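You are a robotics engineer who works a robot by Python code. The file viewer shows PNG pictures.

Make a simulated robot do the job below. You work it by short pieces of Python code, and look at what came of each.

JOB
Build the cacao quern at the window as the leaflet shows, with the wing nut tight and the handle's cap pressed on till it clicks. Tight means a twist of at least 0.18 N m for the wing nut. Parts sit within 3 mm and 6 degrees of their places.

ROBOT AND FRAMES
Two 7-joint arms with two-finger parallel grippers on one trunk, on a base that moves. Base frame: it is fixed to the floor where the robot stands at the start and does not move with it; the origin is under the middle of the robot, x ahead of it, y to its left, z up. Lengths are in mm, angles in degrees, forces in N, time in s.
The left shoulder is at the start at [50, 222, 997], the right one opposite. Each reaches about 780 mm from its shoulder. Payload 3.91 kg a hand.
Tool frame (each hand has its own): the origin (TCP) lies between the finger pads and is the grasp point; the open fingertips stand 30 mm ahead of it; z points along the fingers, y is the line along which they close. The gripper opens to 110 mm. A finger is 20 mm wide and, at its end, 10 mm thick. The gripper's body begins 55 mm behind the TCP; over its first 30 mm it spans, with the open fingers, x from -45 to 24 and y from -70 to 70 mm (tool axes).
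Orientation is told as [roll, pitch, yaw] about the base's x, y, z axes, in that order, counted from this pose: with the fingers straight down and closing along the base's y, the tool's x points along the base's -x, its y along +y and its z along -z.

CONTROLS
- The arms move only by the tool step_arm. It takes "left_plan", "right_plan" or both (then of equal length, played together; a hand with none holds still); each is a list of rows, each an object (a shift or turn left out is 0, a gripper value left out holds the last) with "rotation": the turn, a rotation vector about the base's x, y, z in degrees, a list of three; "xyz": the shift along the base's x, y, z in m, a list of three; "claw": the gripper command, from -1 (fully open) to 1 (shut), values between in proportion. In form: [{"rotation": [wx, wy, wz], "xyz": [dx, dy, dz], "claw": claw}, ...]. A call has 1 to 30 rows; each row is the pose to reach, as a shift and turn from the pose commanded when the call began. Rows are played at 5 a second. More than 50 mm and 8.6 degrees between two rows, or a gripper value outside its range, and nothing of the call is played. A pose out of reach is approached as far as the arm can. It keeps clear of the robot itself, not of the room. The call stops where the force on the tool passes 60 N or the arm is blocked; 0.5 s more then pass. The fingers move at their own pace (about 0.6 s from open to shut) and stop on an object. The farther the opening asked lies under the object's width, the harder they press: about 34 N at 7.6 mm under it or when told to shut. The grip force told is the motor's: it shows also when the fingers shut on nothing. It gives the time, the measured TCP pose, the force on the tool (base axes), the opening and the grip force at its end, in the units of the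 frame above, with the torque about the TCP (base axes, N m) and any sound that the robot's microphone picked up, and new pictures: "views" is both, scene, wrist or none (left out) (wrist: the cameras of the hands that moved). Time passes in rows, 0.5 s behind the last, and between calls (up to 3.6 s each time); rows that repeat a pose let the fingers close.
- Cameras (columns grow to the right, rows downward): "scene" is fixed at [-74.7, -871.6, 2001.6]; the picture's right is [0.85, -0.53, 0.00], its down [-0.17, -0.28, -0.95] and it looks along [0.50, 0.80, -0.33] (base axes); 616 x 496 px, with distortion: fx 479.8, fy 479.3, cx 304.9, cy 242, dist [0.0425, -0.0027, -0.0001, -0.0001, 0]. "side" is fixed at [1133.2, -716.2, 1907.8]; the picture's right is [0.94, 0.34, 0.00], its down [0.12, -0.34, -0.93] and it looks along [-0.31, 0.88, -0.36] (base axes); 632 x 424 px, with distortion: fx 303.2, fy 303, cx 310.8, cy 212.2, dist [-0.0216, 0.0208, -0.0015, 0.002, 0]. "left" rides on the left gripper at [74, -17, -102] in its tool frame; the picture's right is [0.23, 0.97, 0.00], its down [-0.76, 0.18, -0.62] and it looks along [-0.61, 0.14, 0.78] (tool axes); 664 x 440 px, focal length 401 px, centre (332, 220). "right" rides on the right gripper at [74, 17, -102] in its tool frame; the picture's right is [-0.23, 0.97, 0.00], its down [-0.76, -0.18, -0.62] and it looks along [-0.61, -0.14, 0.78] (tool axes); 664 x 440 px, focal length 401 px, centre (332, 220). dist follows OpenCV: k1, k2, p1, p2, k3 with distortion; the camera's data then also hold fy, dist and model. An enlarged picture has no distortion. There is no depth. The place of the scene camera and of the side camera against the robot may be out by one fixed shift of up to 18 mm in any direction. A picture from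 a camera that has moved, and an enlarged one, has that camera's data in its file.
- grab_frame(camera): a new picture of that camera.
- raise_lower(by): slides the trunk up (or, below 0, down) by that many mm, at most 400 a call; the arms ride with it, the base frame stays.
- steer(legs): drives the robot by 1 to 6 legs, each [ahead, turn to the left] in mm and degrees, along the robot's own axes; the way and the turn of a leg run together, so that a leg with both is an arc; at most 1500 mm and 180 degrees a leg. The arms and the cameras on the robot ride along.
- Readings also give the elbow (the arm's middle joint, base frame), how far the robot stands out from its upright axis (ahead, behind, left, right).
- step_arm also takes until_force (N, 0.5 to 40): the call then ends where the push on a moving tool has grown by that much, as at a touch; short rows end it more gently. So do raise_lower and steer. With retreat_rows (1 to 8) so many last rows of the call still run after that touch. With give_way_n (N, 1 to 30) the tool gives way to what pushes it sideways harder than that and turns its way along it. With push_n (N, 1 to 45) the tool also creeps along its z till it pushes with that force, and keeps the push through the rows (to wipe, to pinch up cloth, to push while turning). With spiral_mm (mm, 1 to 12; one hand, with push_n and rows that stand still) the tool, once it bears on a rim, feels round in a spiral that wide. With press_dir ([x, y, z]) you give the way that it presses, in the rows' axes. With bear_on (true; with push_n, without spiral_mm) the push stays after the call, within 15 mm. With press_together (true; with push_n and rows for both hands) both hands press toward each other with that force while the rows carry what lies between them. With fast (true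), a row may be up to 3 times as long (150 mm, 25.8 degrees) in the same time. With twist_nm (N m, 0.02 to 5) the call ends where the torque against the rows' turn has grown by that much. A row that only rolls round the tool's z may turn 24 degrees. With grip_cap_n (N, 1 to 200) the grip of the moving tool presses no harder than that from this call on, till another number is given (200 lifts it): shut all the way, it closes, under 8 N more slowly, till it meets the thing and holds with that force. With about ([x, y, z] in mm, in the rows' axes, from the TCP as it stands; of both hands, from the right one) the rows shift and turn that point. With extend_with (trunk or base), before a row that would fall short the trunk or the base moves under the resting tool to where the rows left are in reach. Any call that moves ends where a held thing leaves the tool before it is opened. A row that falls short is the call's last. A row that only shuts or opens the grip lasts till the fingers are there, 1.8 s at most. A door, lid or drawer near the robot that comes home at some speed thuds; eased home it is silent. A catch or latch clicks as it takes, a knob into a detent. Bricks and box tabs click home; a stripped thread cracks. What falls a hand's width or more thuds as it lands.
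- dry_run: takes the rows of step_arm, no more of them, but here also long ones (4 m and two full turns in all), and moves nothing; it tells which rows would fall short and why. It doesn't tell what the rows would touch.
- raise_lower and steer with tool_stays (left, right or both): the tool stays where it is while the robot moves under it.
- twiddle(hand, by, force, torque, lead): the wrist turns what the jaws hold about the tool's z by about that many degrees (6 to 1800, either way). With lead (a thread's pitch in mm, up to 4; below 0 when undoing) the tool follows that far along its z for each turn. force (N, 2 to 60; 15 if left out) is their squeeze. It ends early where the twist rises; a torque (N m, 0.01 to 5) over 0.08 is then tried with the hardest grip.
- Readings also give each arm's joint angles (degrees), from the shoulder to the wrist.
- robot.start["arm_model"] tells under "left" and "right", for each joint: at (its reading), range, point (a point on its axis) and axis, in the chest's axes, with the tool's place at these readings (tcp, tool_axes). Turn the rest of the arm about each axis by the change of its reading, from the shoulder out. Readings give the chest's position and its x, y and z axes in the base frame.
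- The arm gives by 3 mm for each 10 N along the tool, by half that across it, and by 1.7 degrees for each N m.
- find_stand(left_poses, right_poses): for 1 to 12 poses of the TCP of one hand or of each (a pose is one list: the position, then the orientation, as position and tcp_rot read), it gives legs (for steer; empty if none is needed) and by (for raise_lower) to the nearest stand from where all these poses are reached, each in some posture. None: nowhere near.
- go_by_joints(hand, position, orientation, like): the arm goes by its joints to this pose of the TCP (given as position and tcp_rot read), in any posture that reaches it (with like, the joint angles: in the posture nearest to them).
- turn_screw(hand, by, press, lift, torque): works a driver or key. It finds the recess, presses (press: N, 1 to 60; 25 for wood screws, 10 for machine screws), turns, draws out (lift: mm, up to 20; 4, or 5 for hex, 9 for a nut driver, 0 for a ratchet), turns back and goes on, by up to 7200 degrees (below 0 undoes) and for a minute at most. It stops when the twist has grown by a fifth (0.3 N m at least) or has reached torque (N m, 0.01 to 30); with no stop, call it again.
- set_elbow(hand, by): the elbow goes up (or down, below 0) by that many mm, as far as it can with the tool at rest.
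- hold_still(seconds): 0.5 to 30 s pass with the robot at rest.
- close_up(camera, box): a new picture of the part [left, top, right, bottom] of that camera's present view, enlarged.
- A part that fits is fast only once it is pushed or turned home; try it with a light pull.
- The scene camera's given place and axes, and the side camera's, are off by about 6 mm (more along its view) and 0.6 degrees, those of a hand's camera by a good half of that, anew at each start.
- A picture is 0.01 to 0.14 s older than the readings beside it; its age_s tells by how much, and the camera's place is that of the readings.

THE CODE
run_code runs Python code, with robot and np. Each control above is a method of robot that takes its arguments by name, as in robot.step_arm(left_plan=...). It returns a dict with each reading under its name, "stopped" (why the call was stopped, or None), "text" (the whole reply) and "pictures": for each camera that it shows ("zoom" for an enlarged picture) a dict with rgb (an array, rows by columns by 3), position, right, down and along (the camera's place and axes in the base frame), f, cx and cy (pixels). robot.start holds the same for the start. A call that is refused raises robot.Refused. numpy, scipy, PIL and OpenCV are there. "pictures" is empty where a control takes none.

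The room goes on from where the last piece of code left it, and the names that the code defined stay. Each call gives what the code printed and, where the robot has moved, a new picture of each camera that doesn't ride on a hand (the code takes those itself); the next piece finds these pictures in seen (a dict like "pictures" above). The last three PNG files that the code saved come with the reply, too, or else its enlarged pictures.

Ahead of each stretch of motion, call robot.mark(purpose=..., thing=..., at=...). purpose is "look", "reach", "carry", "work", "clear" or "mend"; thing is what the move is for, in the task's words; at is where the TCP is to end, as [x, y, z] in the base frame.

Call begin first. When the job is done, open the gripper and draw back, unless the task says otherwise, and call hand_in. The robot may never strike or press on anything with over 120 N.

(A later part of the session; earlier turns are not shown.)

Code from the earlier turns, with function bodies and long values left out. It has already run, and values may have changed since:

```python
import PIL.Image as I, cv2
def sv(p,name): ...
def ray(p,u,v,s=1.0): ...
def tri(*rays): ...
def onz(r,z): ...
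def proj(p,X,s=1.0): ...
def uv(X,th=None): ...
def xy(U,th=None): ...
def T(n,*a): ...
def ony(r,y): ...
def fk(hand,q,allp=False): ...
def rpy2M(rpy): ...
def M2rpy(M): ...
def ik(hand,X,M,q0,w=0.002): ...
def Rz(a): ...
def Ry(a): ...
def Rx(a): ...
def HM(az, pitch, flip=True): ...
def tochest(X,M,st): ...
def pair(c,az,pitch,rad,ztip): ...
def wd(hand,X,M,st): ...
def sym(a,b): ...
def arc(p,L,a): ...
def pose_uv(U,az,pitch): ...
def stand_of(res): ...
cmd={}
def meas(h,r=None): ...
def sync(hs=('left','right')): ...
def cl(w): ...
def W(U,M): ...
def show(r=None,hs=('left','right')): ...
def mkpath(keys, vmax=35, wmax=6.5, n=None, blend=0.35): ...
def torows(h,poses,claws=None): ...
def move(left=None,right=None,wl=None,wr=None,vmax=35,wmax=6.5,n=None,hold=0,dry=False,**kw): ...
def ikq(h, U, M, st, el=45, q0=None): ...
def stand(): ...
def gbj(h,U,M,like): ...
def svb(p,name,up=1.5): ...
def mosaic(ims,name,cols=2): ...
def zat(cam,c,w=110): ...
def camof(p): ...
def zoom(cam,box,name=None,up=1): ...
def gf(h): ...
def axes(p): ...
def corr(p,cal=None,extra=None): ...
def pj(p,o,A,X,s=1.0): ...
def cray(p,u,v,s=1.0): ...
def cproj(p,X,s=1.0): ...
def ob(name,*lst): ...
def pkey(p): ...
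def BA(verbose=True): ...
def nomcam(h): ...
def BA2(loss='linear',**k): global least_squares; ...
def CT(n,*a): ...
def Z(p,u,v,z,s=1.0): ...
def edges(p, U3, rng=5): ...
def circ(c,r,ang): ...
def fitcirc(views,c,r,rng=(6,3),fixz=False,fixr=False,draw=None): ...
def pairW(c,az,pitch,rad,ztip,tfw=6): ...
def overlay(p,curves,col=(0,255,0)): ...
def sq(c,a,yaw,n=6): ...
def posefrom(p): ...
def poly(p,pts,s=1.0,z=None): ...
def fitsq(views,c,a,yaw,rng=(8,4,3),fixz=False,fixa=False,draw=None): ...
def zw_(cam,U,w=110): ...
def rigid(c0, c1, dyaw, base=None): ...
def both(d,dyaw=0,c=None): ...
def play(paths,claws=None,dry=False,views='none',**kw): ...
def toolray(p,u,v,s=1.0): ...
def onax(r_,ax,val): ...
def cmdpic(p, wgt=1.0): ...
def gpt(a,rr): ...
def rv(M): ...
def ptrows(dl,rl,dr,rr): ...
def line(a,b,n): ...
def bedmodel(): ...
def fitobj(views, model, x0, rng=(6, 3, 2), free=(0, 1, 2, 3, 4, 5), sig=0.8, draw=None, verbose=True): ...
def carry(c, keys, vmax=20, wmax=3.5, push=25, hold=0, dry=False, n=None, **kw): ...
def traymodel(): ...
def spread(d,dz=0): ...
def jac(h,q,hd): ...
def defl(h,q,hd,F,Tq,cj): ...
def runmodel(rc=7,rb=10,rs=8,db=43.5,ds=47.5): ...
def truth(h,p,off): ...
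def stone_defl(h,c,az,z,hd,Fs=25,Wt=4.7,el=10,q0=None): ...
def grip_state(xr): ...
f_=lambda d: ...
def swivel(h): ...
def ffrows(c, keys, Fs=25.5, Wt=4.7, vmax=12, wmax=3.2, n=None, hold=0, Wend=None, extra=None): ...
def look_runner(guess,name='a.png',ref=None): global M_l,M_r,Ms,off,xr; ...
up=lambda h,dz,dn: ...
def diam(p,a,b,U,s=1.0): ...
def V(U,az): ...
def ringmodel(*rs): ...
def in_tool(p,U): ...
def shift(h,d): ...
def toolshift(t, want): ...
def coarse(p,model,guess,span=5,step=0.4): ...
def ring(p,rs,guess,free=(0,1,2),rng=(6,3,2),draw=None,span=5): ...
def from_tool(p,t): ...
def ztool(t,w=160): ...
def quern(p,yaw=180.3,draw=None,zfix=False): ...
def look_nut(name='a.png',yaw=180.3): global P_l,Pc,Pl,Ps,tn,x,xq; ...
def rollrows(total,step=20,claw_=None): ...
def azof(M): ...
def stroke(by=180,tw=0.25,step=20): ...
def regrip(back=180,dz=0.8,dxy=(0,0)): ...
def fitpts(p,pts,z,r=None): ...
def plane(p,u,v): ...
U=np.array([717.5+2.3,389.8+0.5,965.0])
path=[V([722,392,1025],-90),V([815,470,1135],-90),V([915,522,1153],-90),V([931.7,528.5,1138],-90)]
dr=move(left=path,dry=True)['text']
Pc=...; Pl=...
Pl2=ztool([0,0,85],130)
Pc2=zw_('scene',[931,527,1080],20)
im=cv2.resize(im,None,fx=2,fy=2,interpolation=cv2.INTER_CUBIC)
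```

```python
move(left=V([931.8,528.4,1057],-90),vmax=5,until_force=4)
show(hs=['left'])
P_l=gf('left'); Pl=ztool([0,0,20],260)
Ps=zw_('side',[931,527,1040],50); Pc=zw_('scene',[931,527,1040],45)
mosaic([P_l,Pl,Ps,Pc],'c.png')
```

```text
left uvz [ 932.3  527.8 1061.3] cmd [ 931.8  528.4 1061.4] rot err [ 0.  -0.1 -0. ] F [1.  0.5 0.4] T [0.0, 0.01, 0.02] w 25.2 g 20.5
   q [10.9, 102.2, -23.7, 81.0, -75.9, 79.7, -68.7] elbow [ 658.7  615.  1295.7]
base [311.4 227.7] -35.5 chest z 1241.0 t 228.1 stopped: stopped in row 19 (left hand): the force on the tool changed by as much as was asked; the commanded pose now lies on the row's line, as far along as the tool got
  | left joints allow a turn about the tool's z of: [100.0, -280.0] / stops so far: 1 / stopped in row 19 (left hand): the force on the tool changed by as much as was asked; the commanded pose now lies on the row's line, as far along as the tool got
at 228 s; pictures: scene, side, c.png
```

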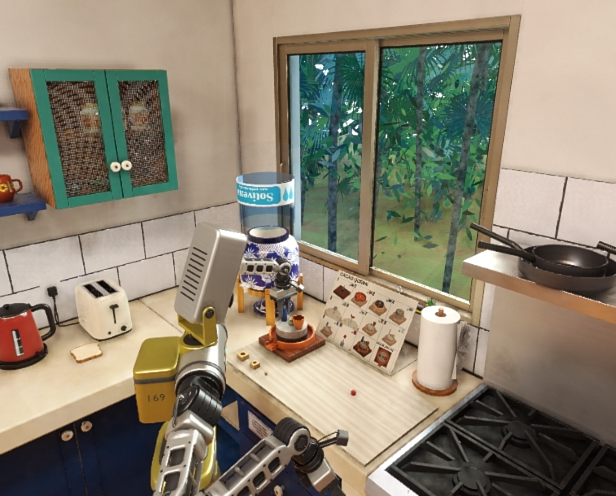

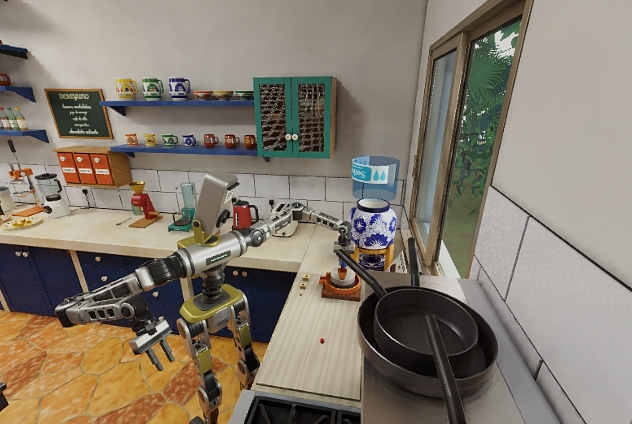

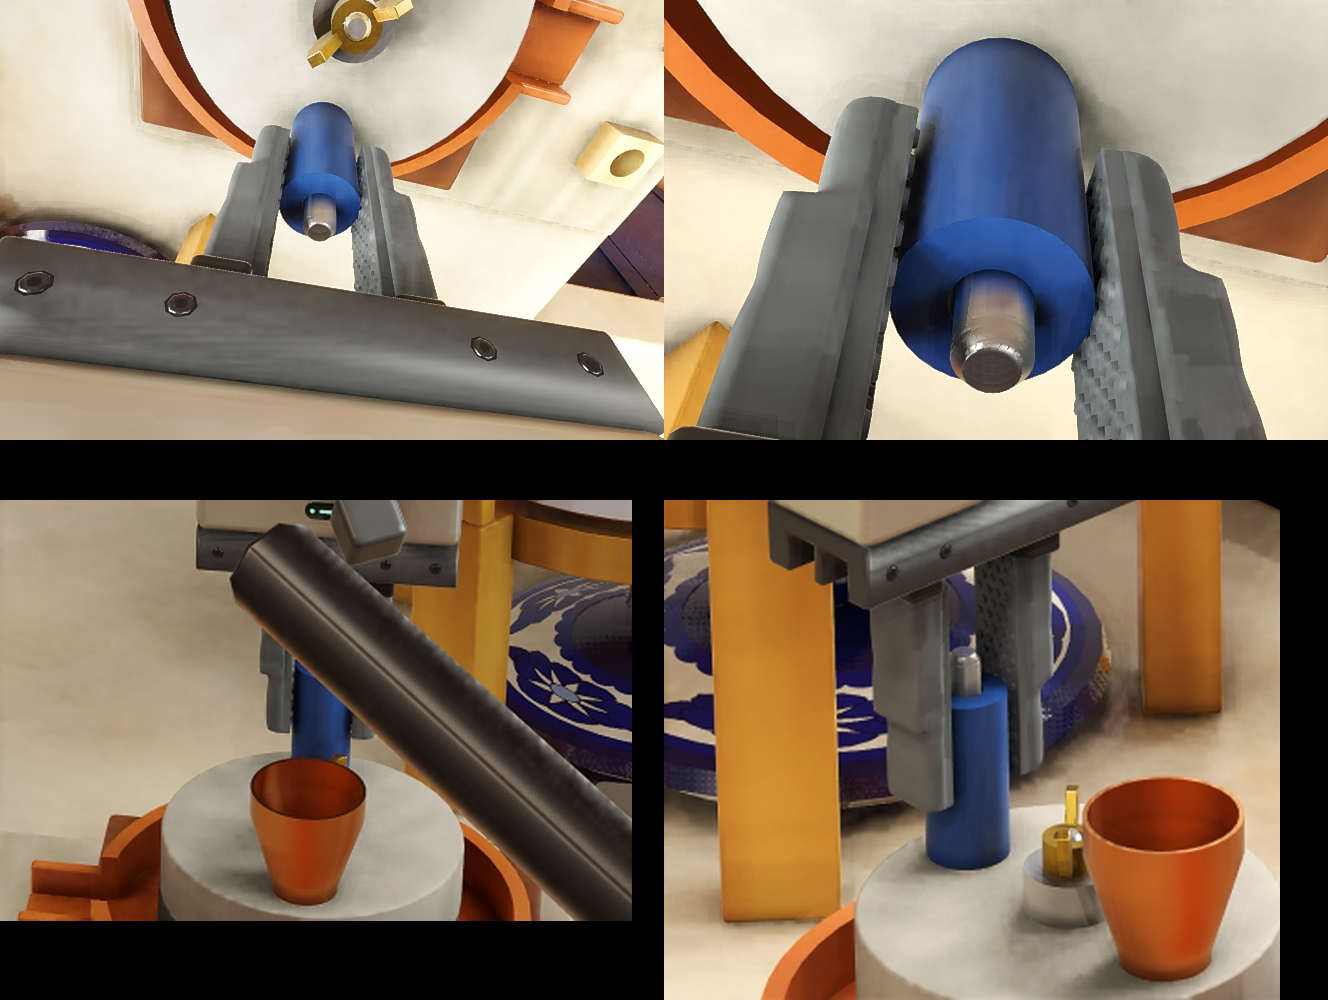

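```python
Psl=Pl
x,t=ring(Pl,(12.95,),from_tool(Pl,[0,0,-1]))
for zt in (-11,-12,-13,-14): print(zt,in_tool(Pl,Z(Pl,328,369,uv(posefrom(Pl)[0])[2]-zt)))
Ps=zw_('side',[870.5,85.7,918],30); Pc=zw_('scene',[870.5,85.7,918],30)
Pf=zw_('scene',[1085,370,985],50)
mosaic([Ps,Pc,Pf],'c.png')
path=[V([931.8,528.4,1135],-90),V([895,380,1125],-90),V([872,110,1020],-90),V([870.5,85.7,975],-90),V([870.5,85.7,943],-90)]
print(move(left=path,dry=True)['text'])
```

```text
ring [931.34, 528.59, 1063.19, 0.0, 0.0] in tool [0.16, -0.13, -0.59]
-11 [ -1.5   0.5 -11. ]
-12 [ -0.6   0.3 -12. ]
-13 [  0.2   0.2 -13. ]
-14 [  1.   0. -14.]
every row is in reach
at 228 s; pictures: scene, side, c.png
```

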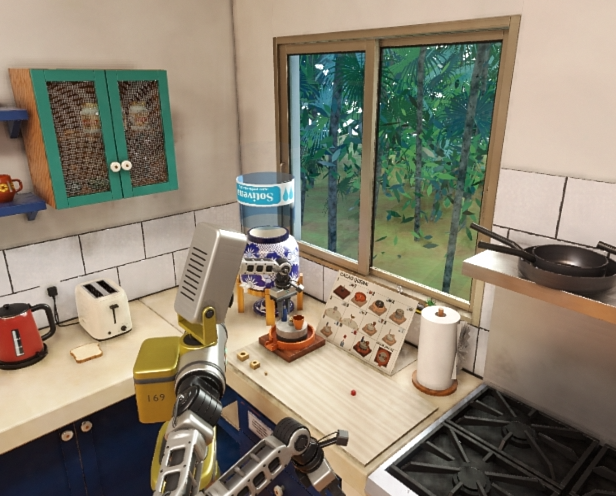

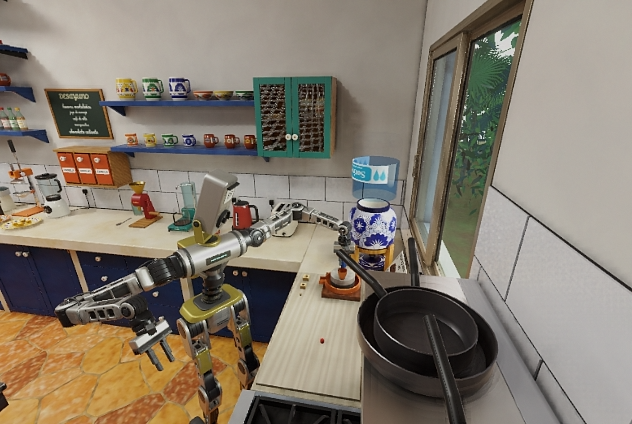

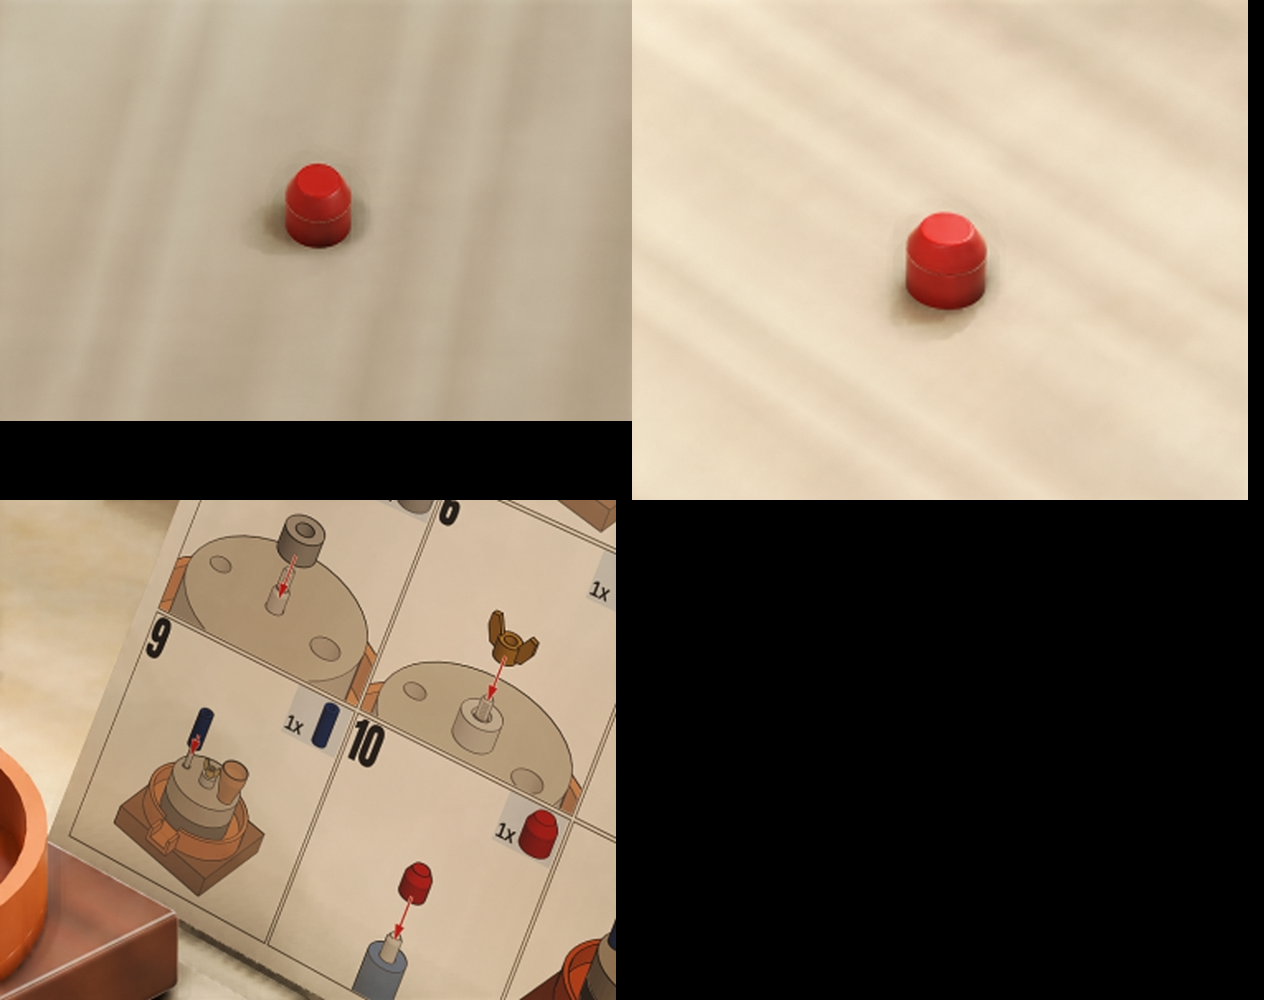

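```python
robot.mark(purpose='clear',thing='blue sleeve',at=xy([931.8,528.4,1130]).tolist())
move(left=V([931.8,528.4,1061.4],-90),wl=42,n=2)
show(hs=['left'])
Psl=ztool([0,0,20],260)
robot.mark(purpose='reach',thing='red cap',at=xy([870.5,85.7,968]).tolist())
keys={'left':[cmd['left'],V([931.8,528.4,1142],-90),V([895,380,1125],-90),V([872,115,1020],-90),V([870.5,85.7,968],-90)]}
pth=mkpath(keys,36,6.5)
print([np.round(uv(p[0])).tolist() for p in pth['left']])
rows=[uv(p[0]) for p in pth['left']]
ok=all(r[2]>1112 or abs(r[1]-528.4)<1.5 for r in rows if r[1]>395)
print(ok)
if ok:
    play(pth,{'left':[cl(42)]*len(rows)},grip_cap_n=200)
    show(hs=['left'])
    P_l=gf('left'); Pl=zw_('left',[870.5,85.7,920],130)
    x,t=ring(Pl,(5.95,),[870.5,85.7,925.2],draw='a.png')
    Ps=zw_('side',[931,527,1040],50); Pc=zw_('scene',[931,500,1030],45)
    mosaic([P_l,Pl,Ps,Pc],'c.png')
```

```text
left uvz [ 932.3  527.7 1061.2] cmd [ 931.8  528.4 1061.4] rot err [ 0.  -0.1 -0. ] F [ 0.3 -0.3 -0.5] T [-0.02, -0.02, 0.01] w 42.4 g 0.0
   q [10.9, 102.3, -23.7, 81.0, -75.9, 79.7, -68.7] elbow [ 658.7  615.  1295.7]
base [311.5 227.7] -35.5 chest z 1241.0 t 228.8 stopped: None
  | left joints allow a turn about the tool's z of: [100.0, -280.0] / stops so far: 1
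[[932.0, 528.0, 1076.0], [932.0, 528.0, 1106.0], [930.0, 522.0, 1132.0], [925.0, 500.0, 1139.0], [917.0, 468.0, 1135.0], [909.0, 437.0, 1132.0], [901.0, 405.0, 1128.0], [895.0, 374.0, 1121.0], [892.0, 344.0, 1111.0], [889.0, 313.0, 1099.0], [887.0, 283.0, 1087.0], [884.0, 253.0, 1075.0], [881.0, 222.0, 1063.0], [879.0, 192.0, 1051.0], [876.0, 162.0, 1038.0], [874.0, 132.0, 1026.0], [872.0, 108.0, 1006.0], [871.0, 93.0, 981.0], [870.0, 86.0, 968.0]]
True
left uvz [870.5  87.5 967.1] cmd [870.5  85.7 968. ] rot err [ 0.1  0.  -0.1] F [-0.1  0.2  0.3] T [0.02, 0.01, -0.02] w 42.4 g 0.0
   q [74.6, 34.1, -80.3, 73.9, -102.5, 87.4, -15.6] elbow [ 778.1  354.8 1176. ]
base [311.5 227.7] -35.5 chest z 1241.5 t 234.9 stopped: None
  | left joints allow a turn about the tool's z of: [150.0, -190.0] / stops so far: 1
ring [870.38, 87.73, 921.8, 0.0, 0.0] in tool [-0.56, -0.59, 45.04]
at 235 s; pictures: scene, side, a.png, c.png
```

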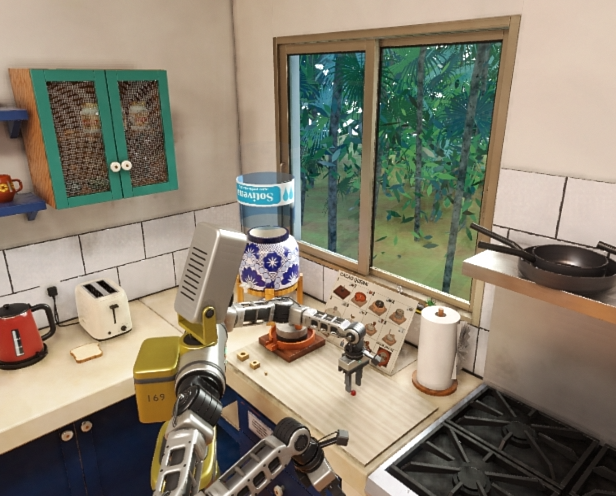

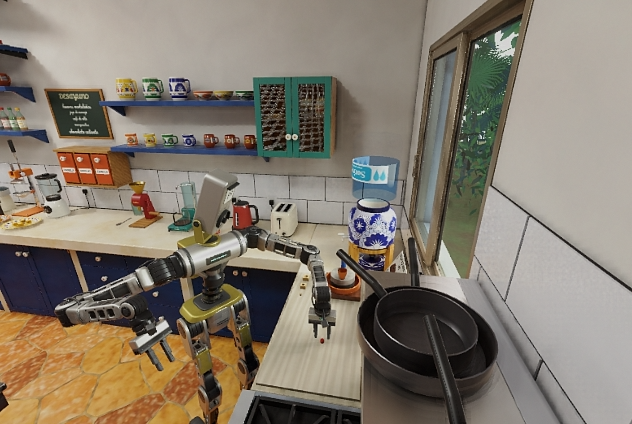

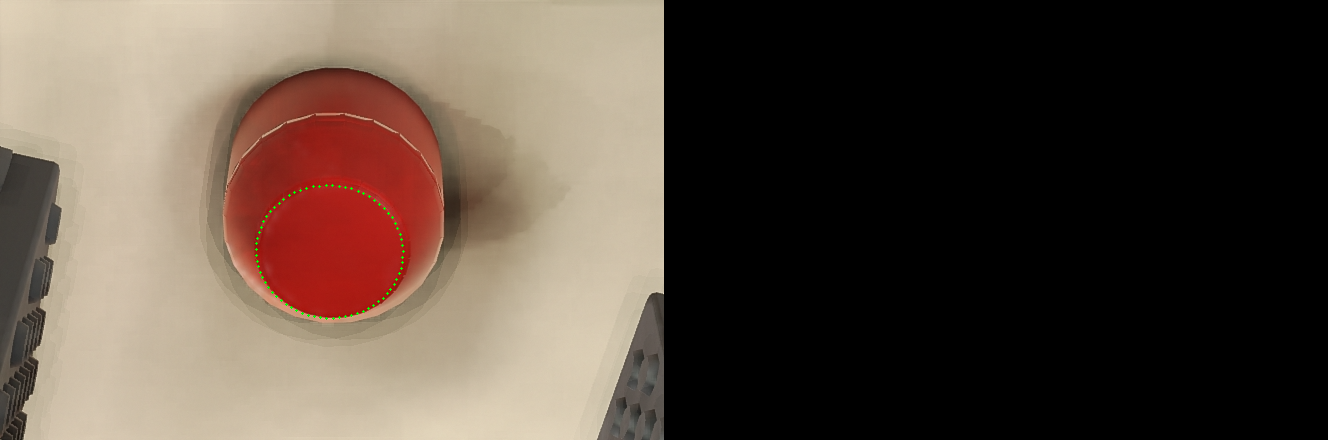

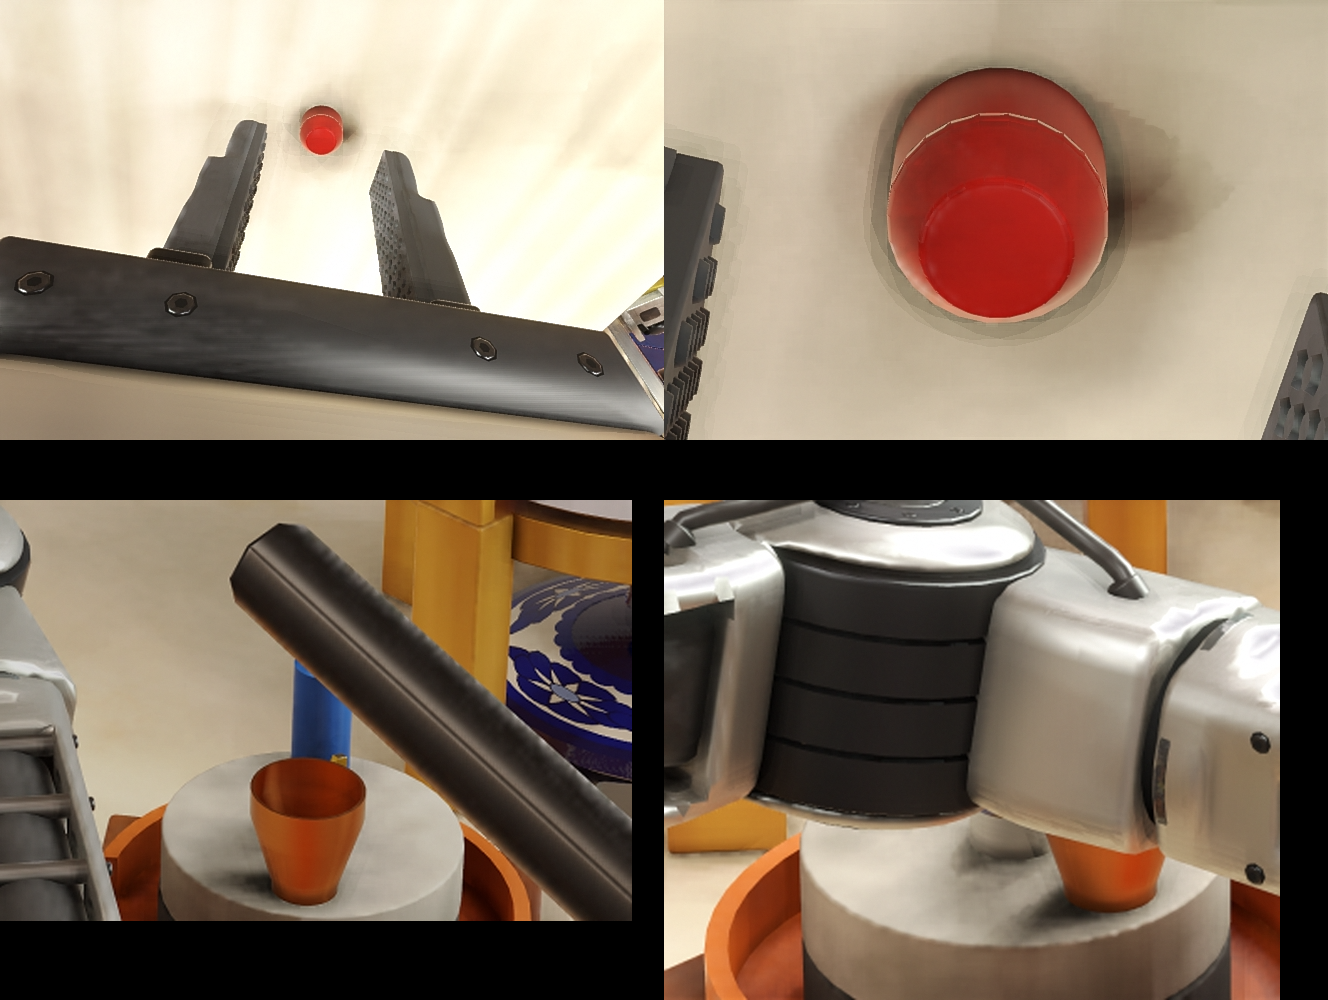

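```python
sh=[(224,215),(228,185),(240,158),(260,137),(285,122),(315,114),(345,114),(375,121),(402,135),(423,155),(437,180),(444,210),(443,236),(434,263),(420,288),(398,307),(370,319),(340,323),(310,320),(282,311),(256,293),(236,270),(226,243)]
bt=[(333,68),(290,77),(260,97),(375,74),(405,92),(425,117),(243,120)]
for z in (917,918,919,920): 
    c=fitpts(Pl,sh,z)[0]; print('shoulder',z,c.round(2),in_tool(Pl,[c[0],c[1],z]))
for z in (908,909,910,911): print('bottom',z,fitpts(Pl,bt,z,9.4)[0].round(2))
Ps=zw_('side',[870.5,85.7,930],30); Pc=zw_('scene',[870.5,85.7,930],30)
mosaic([Ps,Pc],'c.png'); print(uv(posefrom(Pl)[0]))
```

```text
shoulder 917 [870.2  87.3   9.4] [-0.1 -0.4 49.8]
shoulder 918 [870.2  86.8   9.3] [ 0.4 -0.5 48.8]
shoulder 919 [870.3  86.3   9.3] [ 0.8 -0.6 47.8]
shoulder 920 [870.4  85.8   9.2] [ 1.3 -0.7 46.8]
bottom 908 [870.1  87.2   7. ]
bottom 909 [870.2  86.8   7. ]
bottom 910 [870.2  86.4   7. ]
bottom 911 [870.3  86.    7. ]
[869.9  87.1 966.8]
at 235 s; pictures: c.png
```

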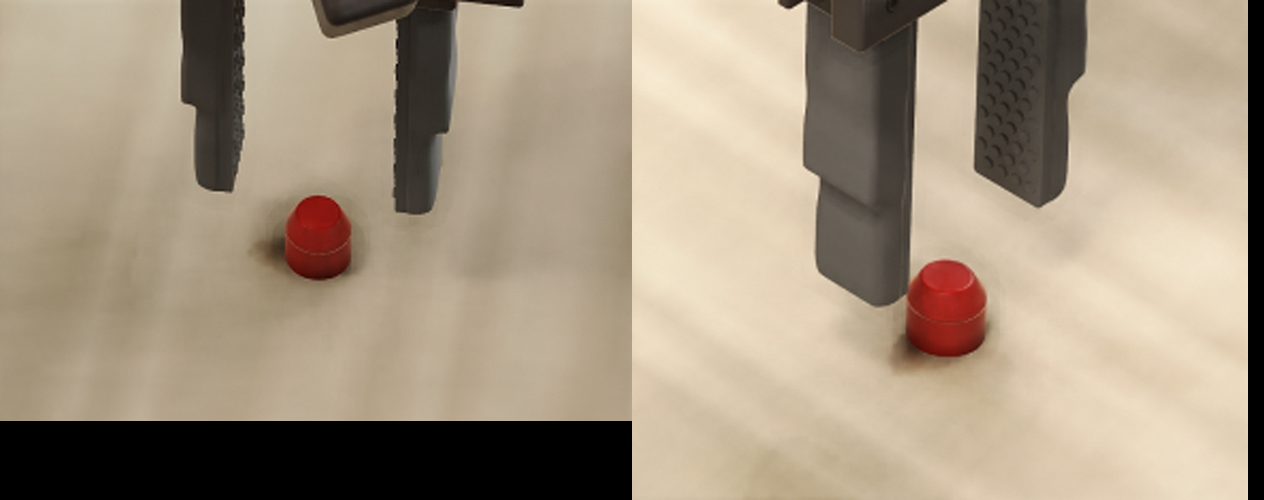

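```python
U=np.array([871.0,85.3,942.4])
robot.mark(purpose='reach',thing='red cap',at=xy(U).tolist())
move(left=V(U,-90),wl=32,vmax=6,until_force=4)
show(hs=['left'])
Pl=ztool([0,0,24],130)
Ps=zw_('side',[870.5,85.7,925],30); Pc=zw_('scene',[870.5,85.7,925],30)
im=np.asarray(Pl['rgb']).astype(np.uint8).copy()
for u in circ((0,0,22.5),9.3,np.arange(0,360,10.)):
    q=cproj(Pl,xy(from_tool(Pl,u))); cv2.circle(im,(int(round(q[0])),int(round(q[1]))),1,(0,255,0),-1)
mosaic([{'rgb':im},Pl,Ps,Pc],'c.png'); print(uv(posefrom(Pl)[0]))
```

```text
left uvz [871.   85.6 941.5] cmd [871.   85.3 942.4] rot err [ 0.1  0.  -0.1] F [ 0.  -0.5 -0.1] T [-0.02, 0.03, -0.03] w 32.2 g 0.0
   q [72.3, 33.0, -81.2, 71.7, -103.8, 84.5, -16.5] elbow [ 768.9  353.1 1163.1]
base [311.5 227.7] -35.5 chest z 1241.5 t 236.8 stopped: None
  | left joints allow a turn about the tool's z of: [150.0, -190.0] / stops so far: 1
[869.9  85.  941.9]
at 237 s; pictures: scene, side, c.png
```

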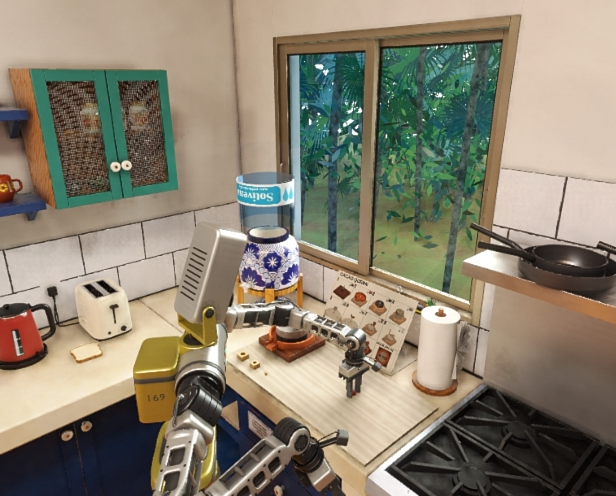

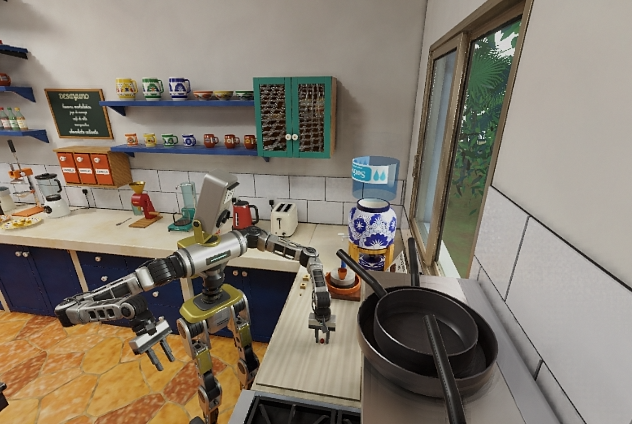

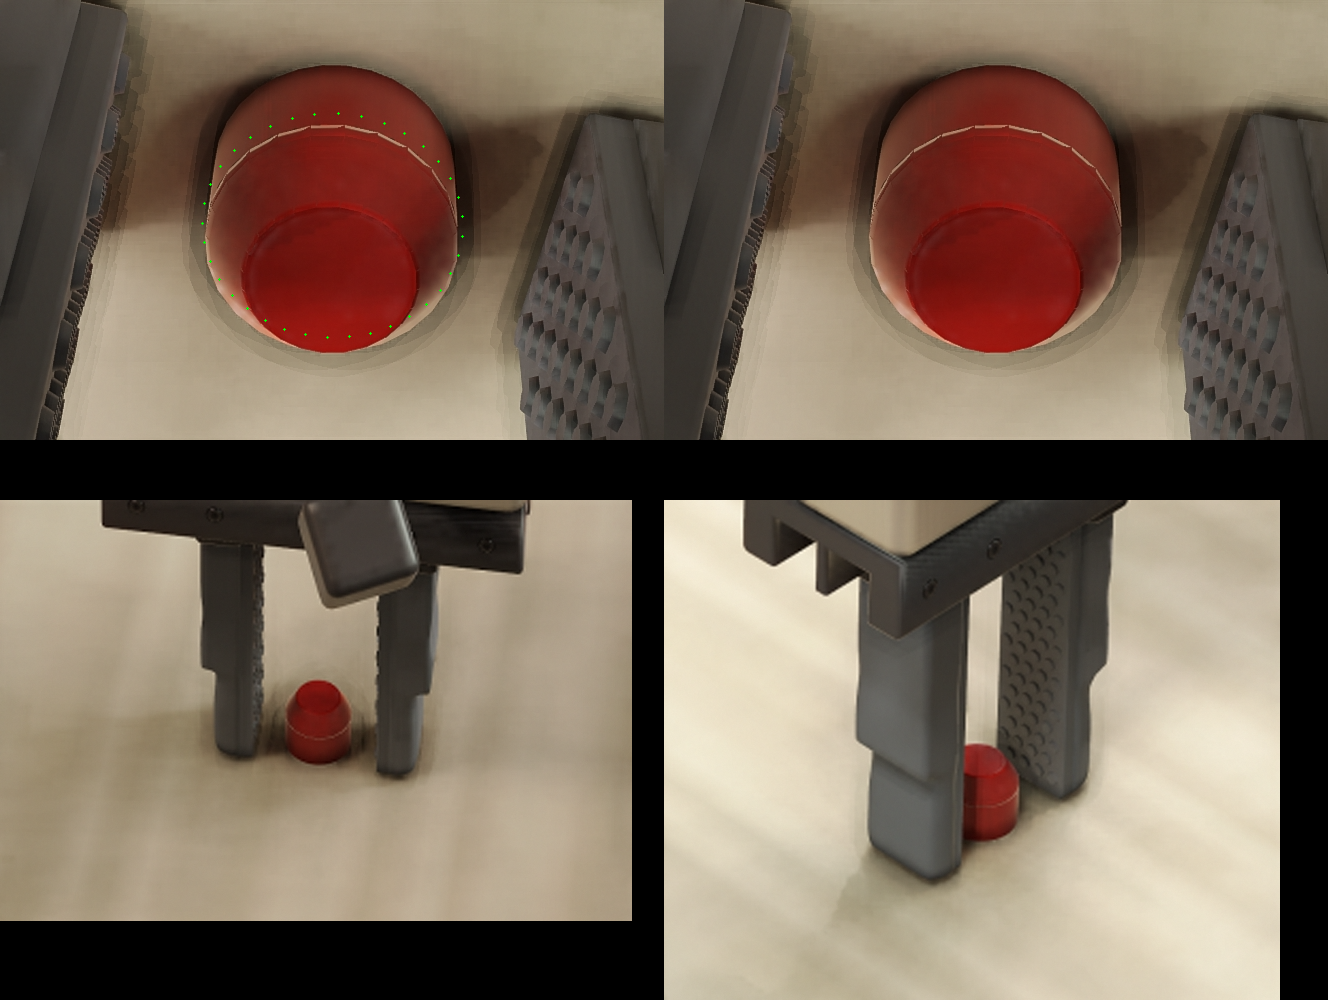

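```python
Pcap0=Pl
move(left=V([871.0,86.3,942.4],-90),wl=0,n=1,hold=2)
show(hs=['left'])
Pl=ztool([0,0,24],130); Pcap1=Pl
Ps=zw_('side',[870.5,85.7,925],30); Pc=zw_('scene',[870.5,85.7,925],30)
im=np.asarray(Pl['rgb']).astype(np.uint8).copy()
for u in circ((0,0,22.5),9.3,np.arange(0,360,10.)):
    q=cproj(Pl,xy(from_tool(Pl,u))); cv2.circle(im,(int(round(q[0])),int(round(q[1]))),1,(0,255,0),-1)
mosaic([{'rgb':im},Pl,Ps,Pc],'c.png'); print(uv(posefrom(Pl)[0]))
path=[V([871,100,1010],-90),V([890,340,1115],-90),V([922,495,1132],-90),V([931.8,528.4,1128],-90),V([931.8,528.4,1114],-90)]
print(move(left=path,dry=True)['text'])
```

```text
left uvz [869.2  87.  942.4] cmd [871.   86.3 942.4] rot err [ 0.   0.  -0.1] F [0.6 0.1 0.3] T [0.01, -0.01, -0.02] w 16.9 g 33.8
   q [72.3, 33.2, -81.2, 72.1, -103.8, 84.5, -16.3] elbow [ 768.7  358.1 1164.7]
base [311.5 227.7] -35.5 chest z 1241.5 t 237.4 stopped: None
  | left joints allow a turn about the tool's z of: [150.0, -190.0] / stops so far: 1
[869.8  86.8 942.2]
every row is in reach
at 237 s; pictures: scene, side, c.png
```

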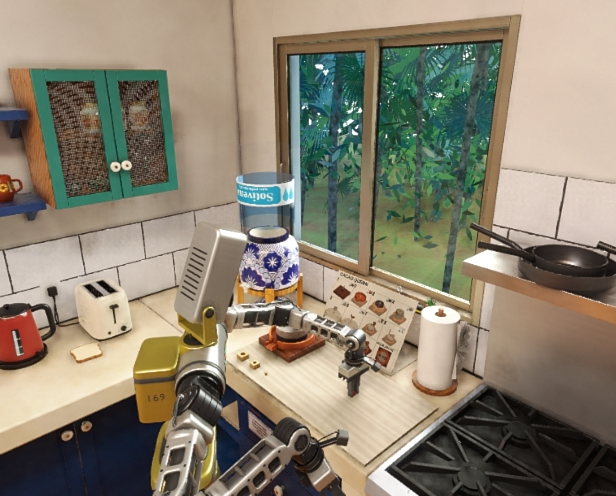

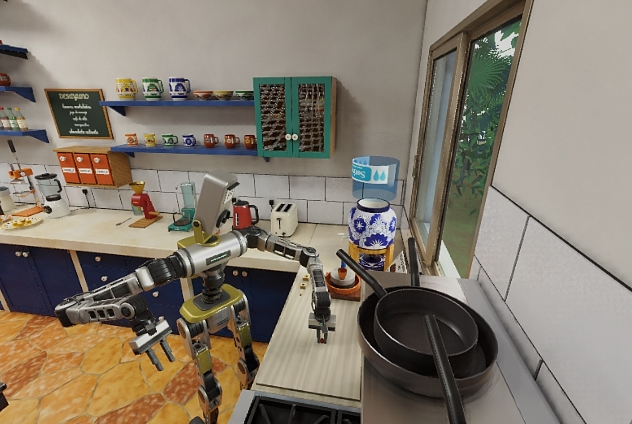

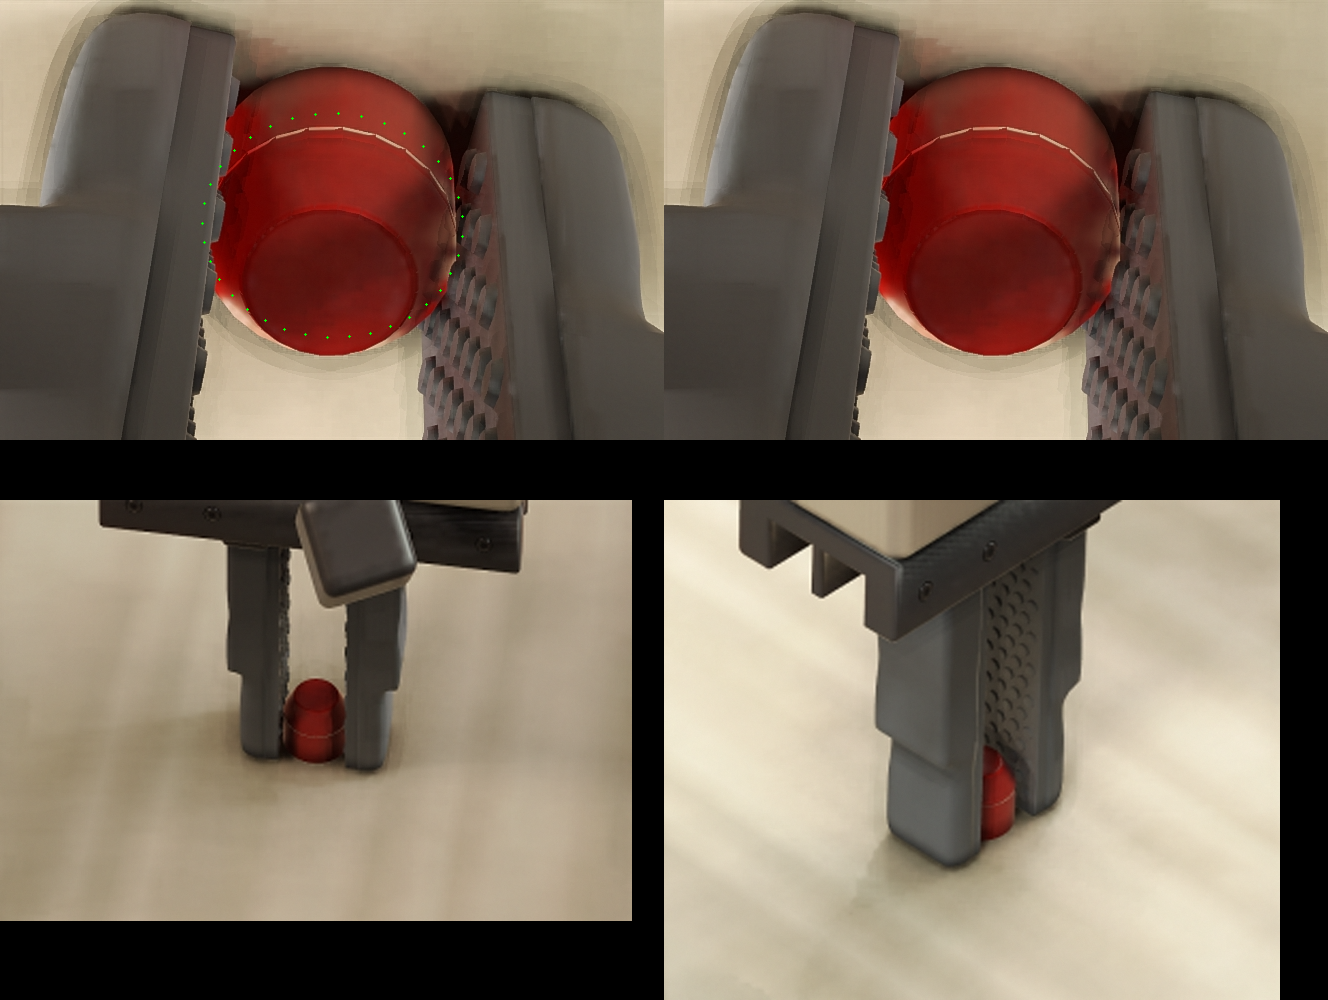

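```python
robot.mark(purpose='carry',thing='red cap',at=xy([931.8,527,1113.5]).tolist())
path=[V([871,96,1010],-90),V([890,340,1118],-90),V([922,495,1133],-90),V([931.6,526,1128],-90),V([931.7,527.0,1113.5],-90)]
pth=mkpath({'left':[cmd['left']]+path},34,6.5); print([np.round(uv(p[0])).tolist() for p in pth['left']])
play(pth)
show(hs=['left'])
P_l=gf('left'); Pl=ztool([0,0,50],160)
Ps=zw_('side',[931,527,1075],45); Pc=zw_('scene',[931,527,1075],25)
mosaic([P_l,Pl,Ps,Pc],'c.png')
```

```text
[[871.0, 88.0, 957.0], [871.0, 93.0, 986.0], [872.0, 107.0, 1011.0], [874.0, 133.0, 1026.0], [876.0, 163.0, 1040.0], [878.0, 192.0, 1053.0], [881.0, 222.0, 1066.0], [883.0, 251.0, 1079.0], [885.0, 281.0, 1092.0], [888.0, 311.0, 1105.0], [891.0, 341.0, 1116.0], [897.0, 372.0, 1121.0], [903.0, 403.0, 1124.0], [910.0, 435.0, 1127.0], [916.0, 466.0, 1130.0], [923.0, 498.0, 1131.0], [930.0, 522.0, 1124.0], [932.0, 527.0, 1114.0]]
left uvz [ 929.6  526.7 1111.8] cmd [ 931.7  527.  1113.5] rot err [ 0.1  0.  -0.2] F [ 0.3 -0.8 -0.4] T [-0.01, 0.0, -0.03] w 16.9 g 34.1
   q [78.9, 92.5, -67.6, 80.2, -91.5, 101.3, -67.2] elbow [ 663.6  618.6 1246. ]
base [311.5 227.7] -35.5 chest z 1241.5 t 241.4 stopped: None
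  | left joints allow a turn about the tool's z of: [100.0, -240.0] / stops so far: 1
at 241 s; pictures: scene, side, c.png
```

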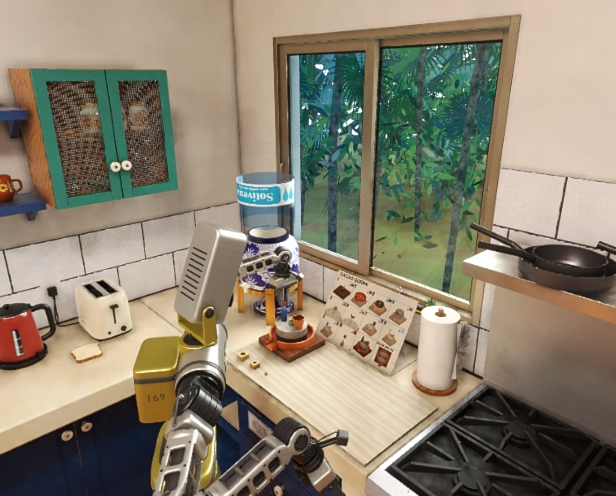

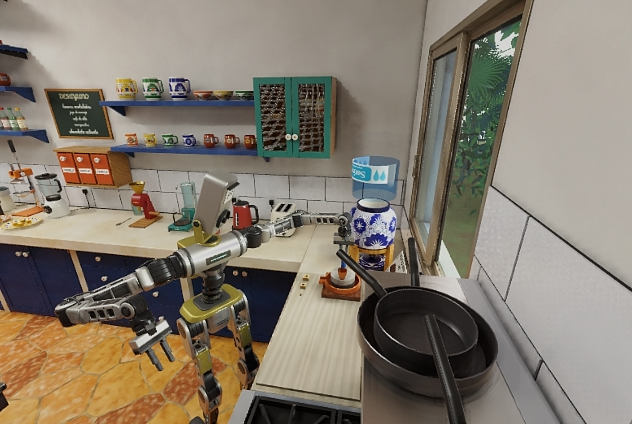

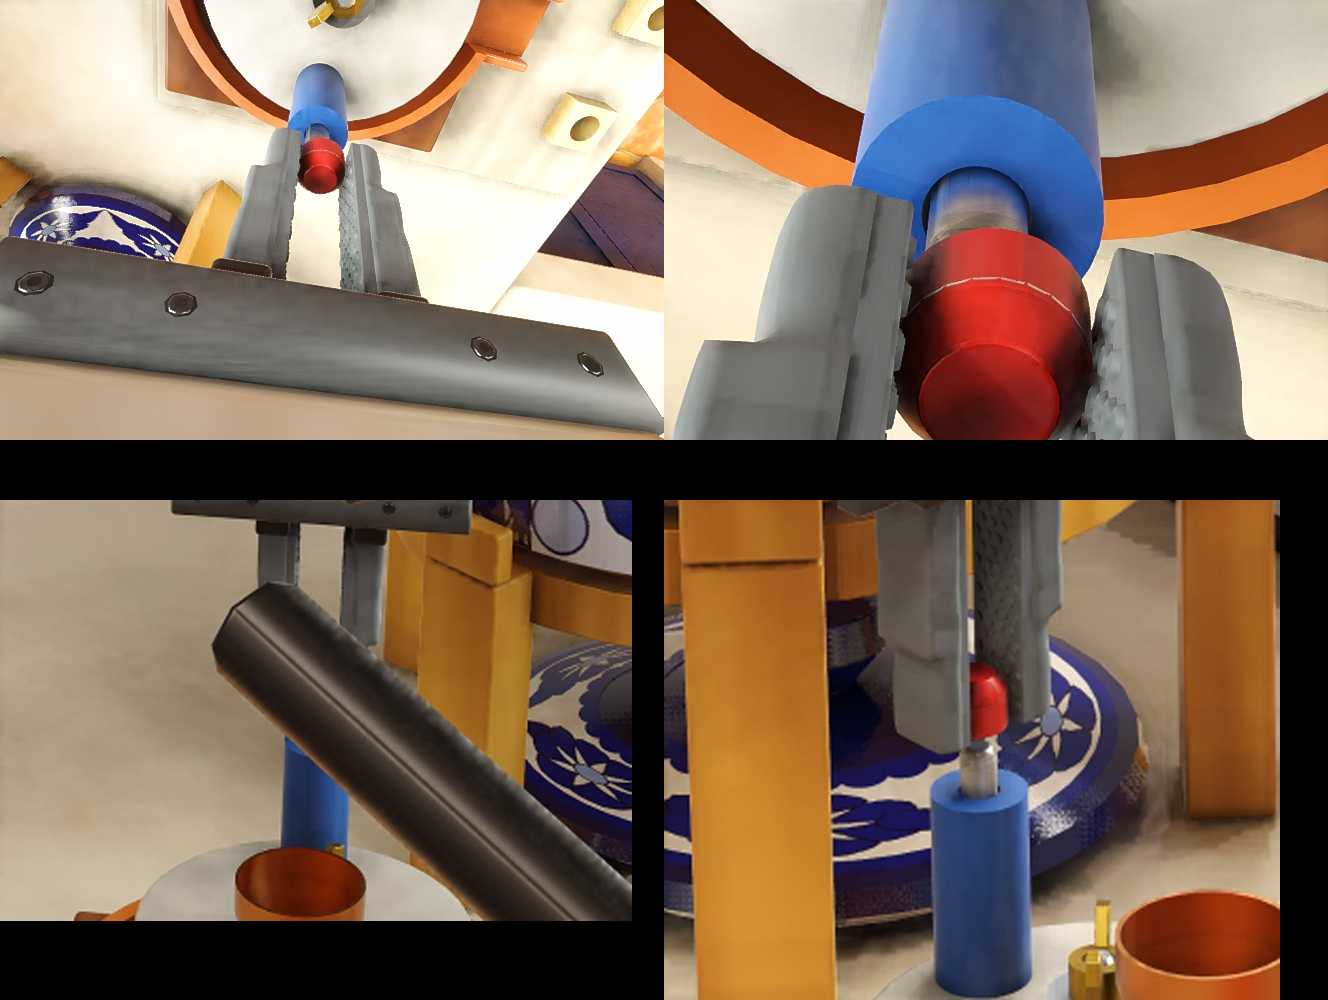

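```python
Pl2=ztool([0,0,38],130); Pc2=zw_('scene',[931,527,1075],20)
x,t=ring(Pl2,(12.95,5.55),from_tool(Pl2,[-1,-2,49]),span=3)
im=np.asarray(Pl2['rgb']).astype(np.uint8); im=cv2.resize(im,None,fx=2,fy=2,interpolation=cv2.INTER_CUBIC)
for r_ in (12.95,5.55):
  for u in circ(x[:3],r_,np.arange(0,360,10.)):
    q=cproj(Pl2,xy(u))*2+.5; cv2.circle(im,(int(round(q[0])),int(round(q[1]))),2,(0,255,0),-1)
I.fromarray(im).save('a.png')
I.fromarray(np.asarray(Pc2['rgb'][140:340,220:400]).astype(np.uint8)).resize((900,1000),I.BICUBIC).save('b.png')
print(uv(posefrom(Pl2)[0]))
```

```text
ring [931.28, 528.39, 1061.08, 0.0, 0.0] in tool [-0.8, -2.07, 50.83]
[ 929.3  527.6 1111.9]
at 241 s; pictures: a.png, b.png
```

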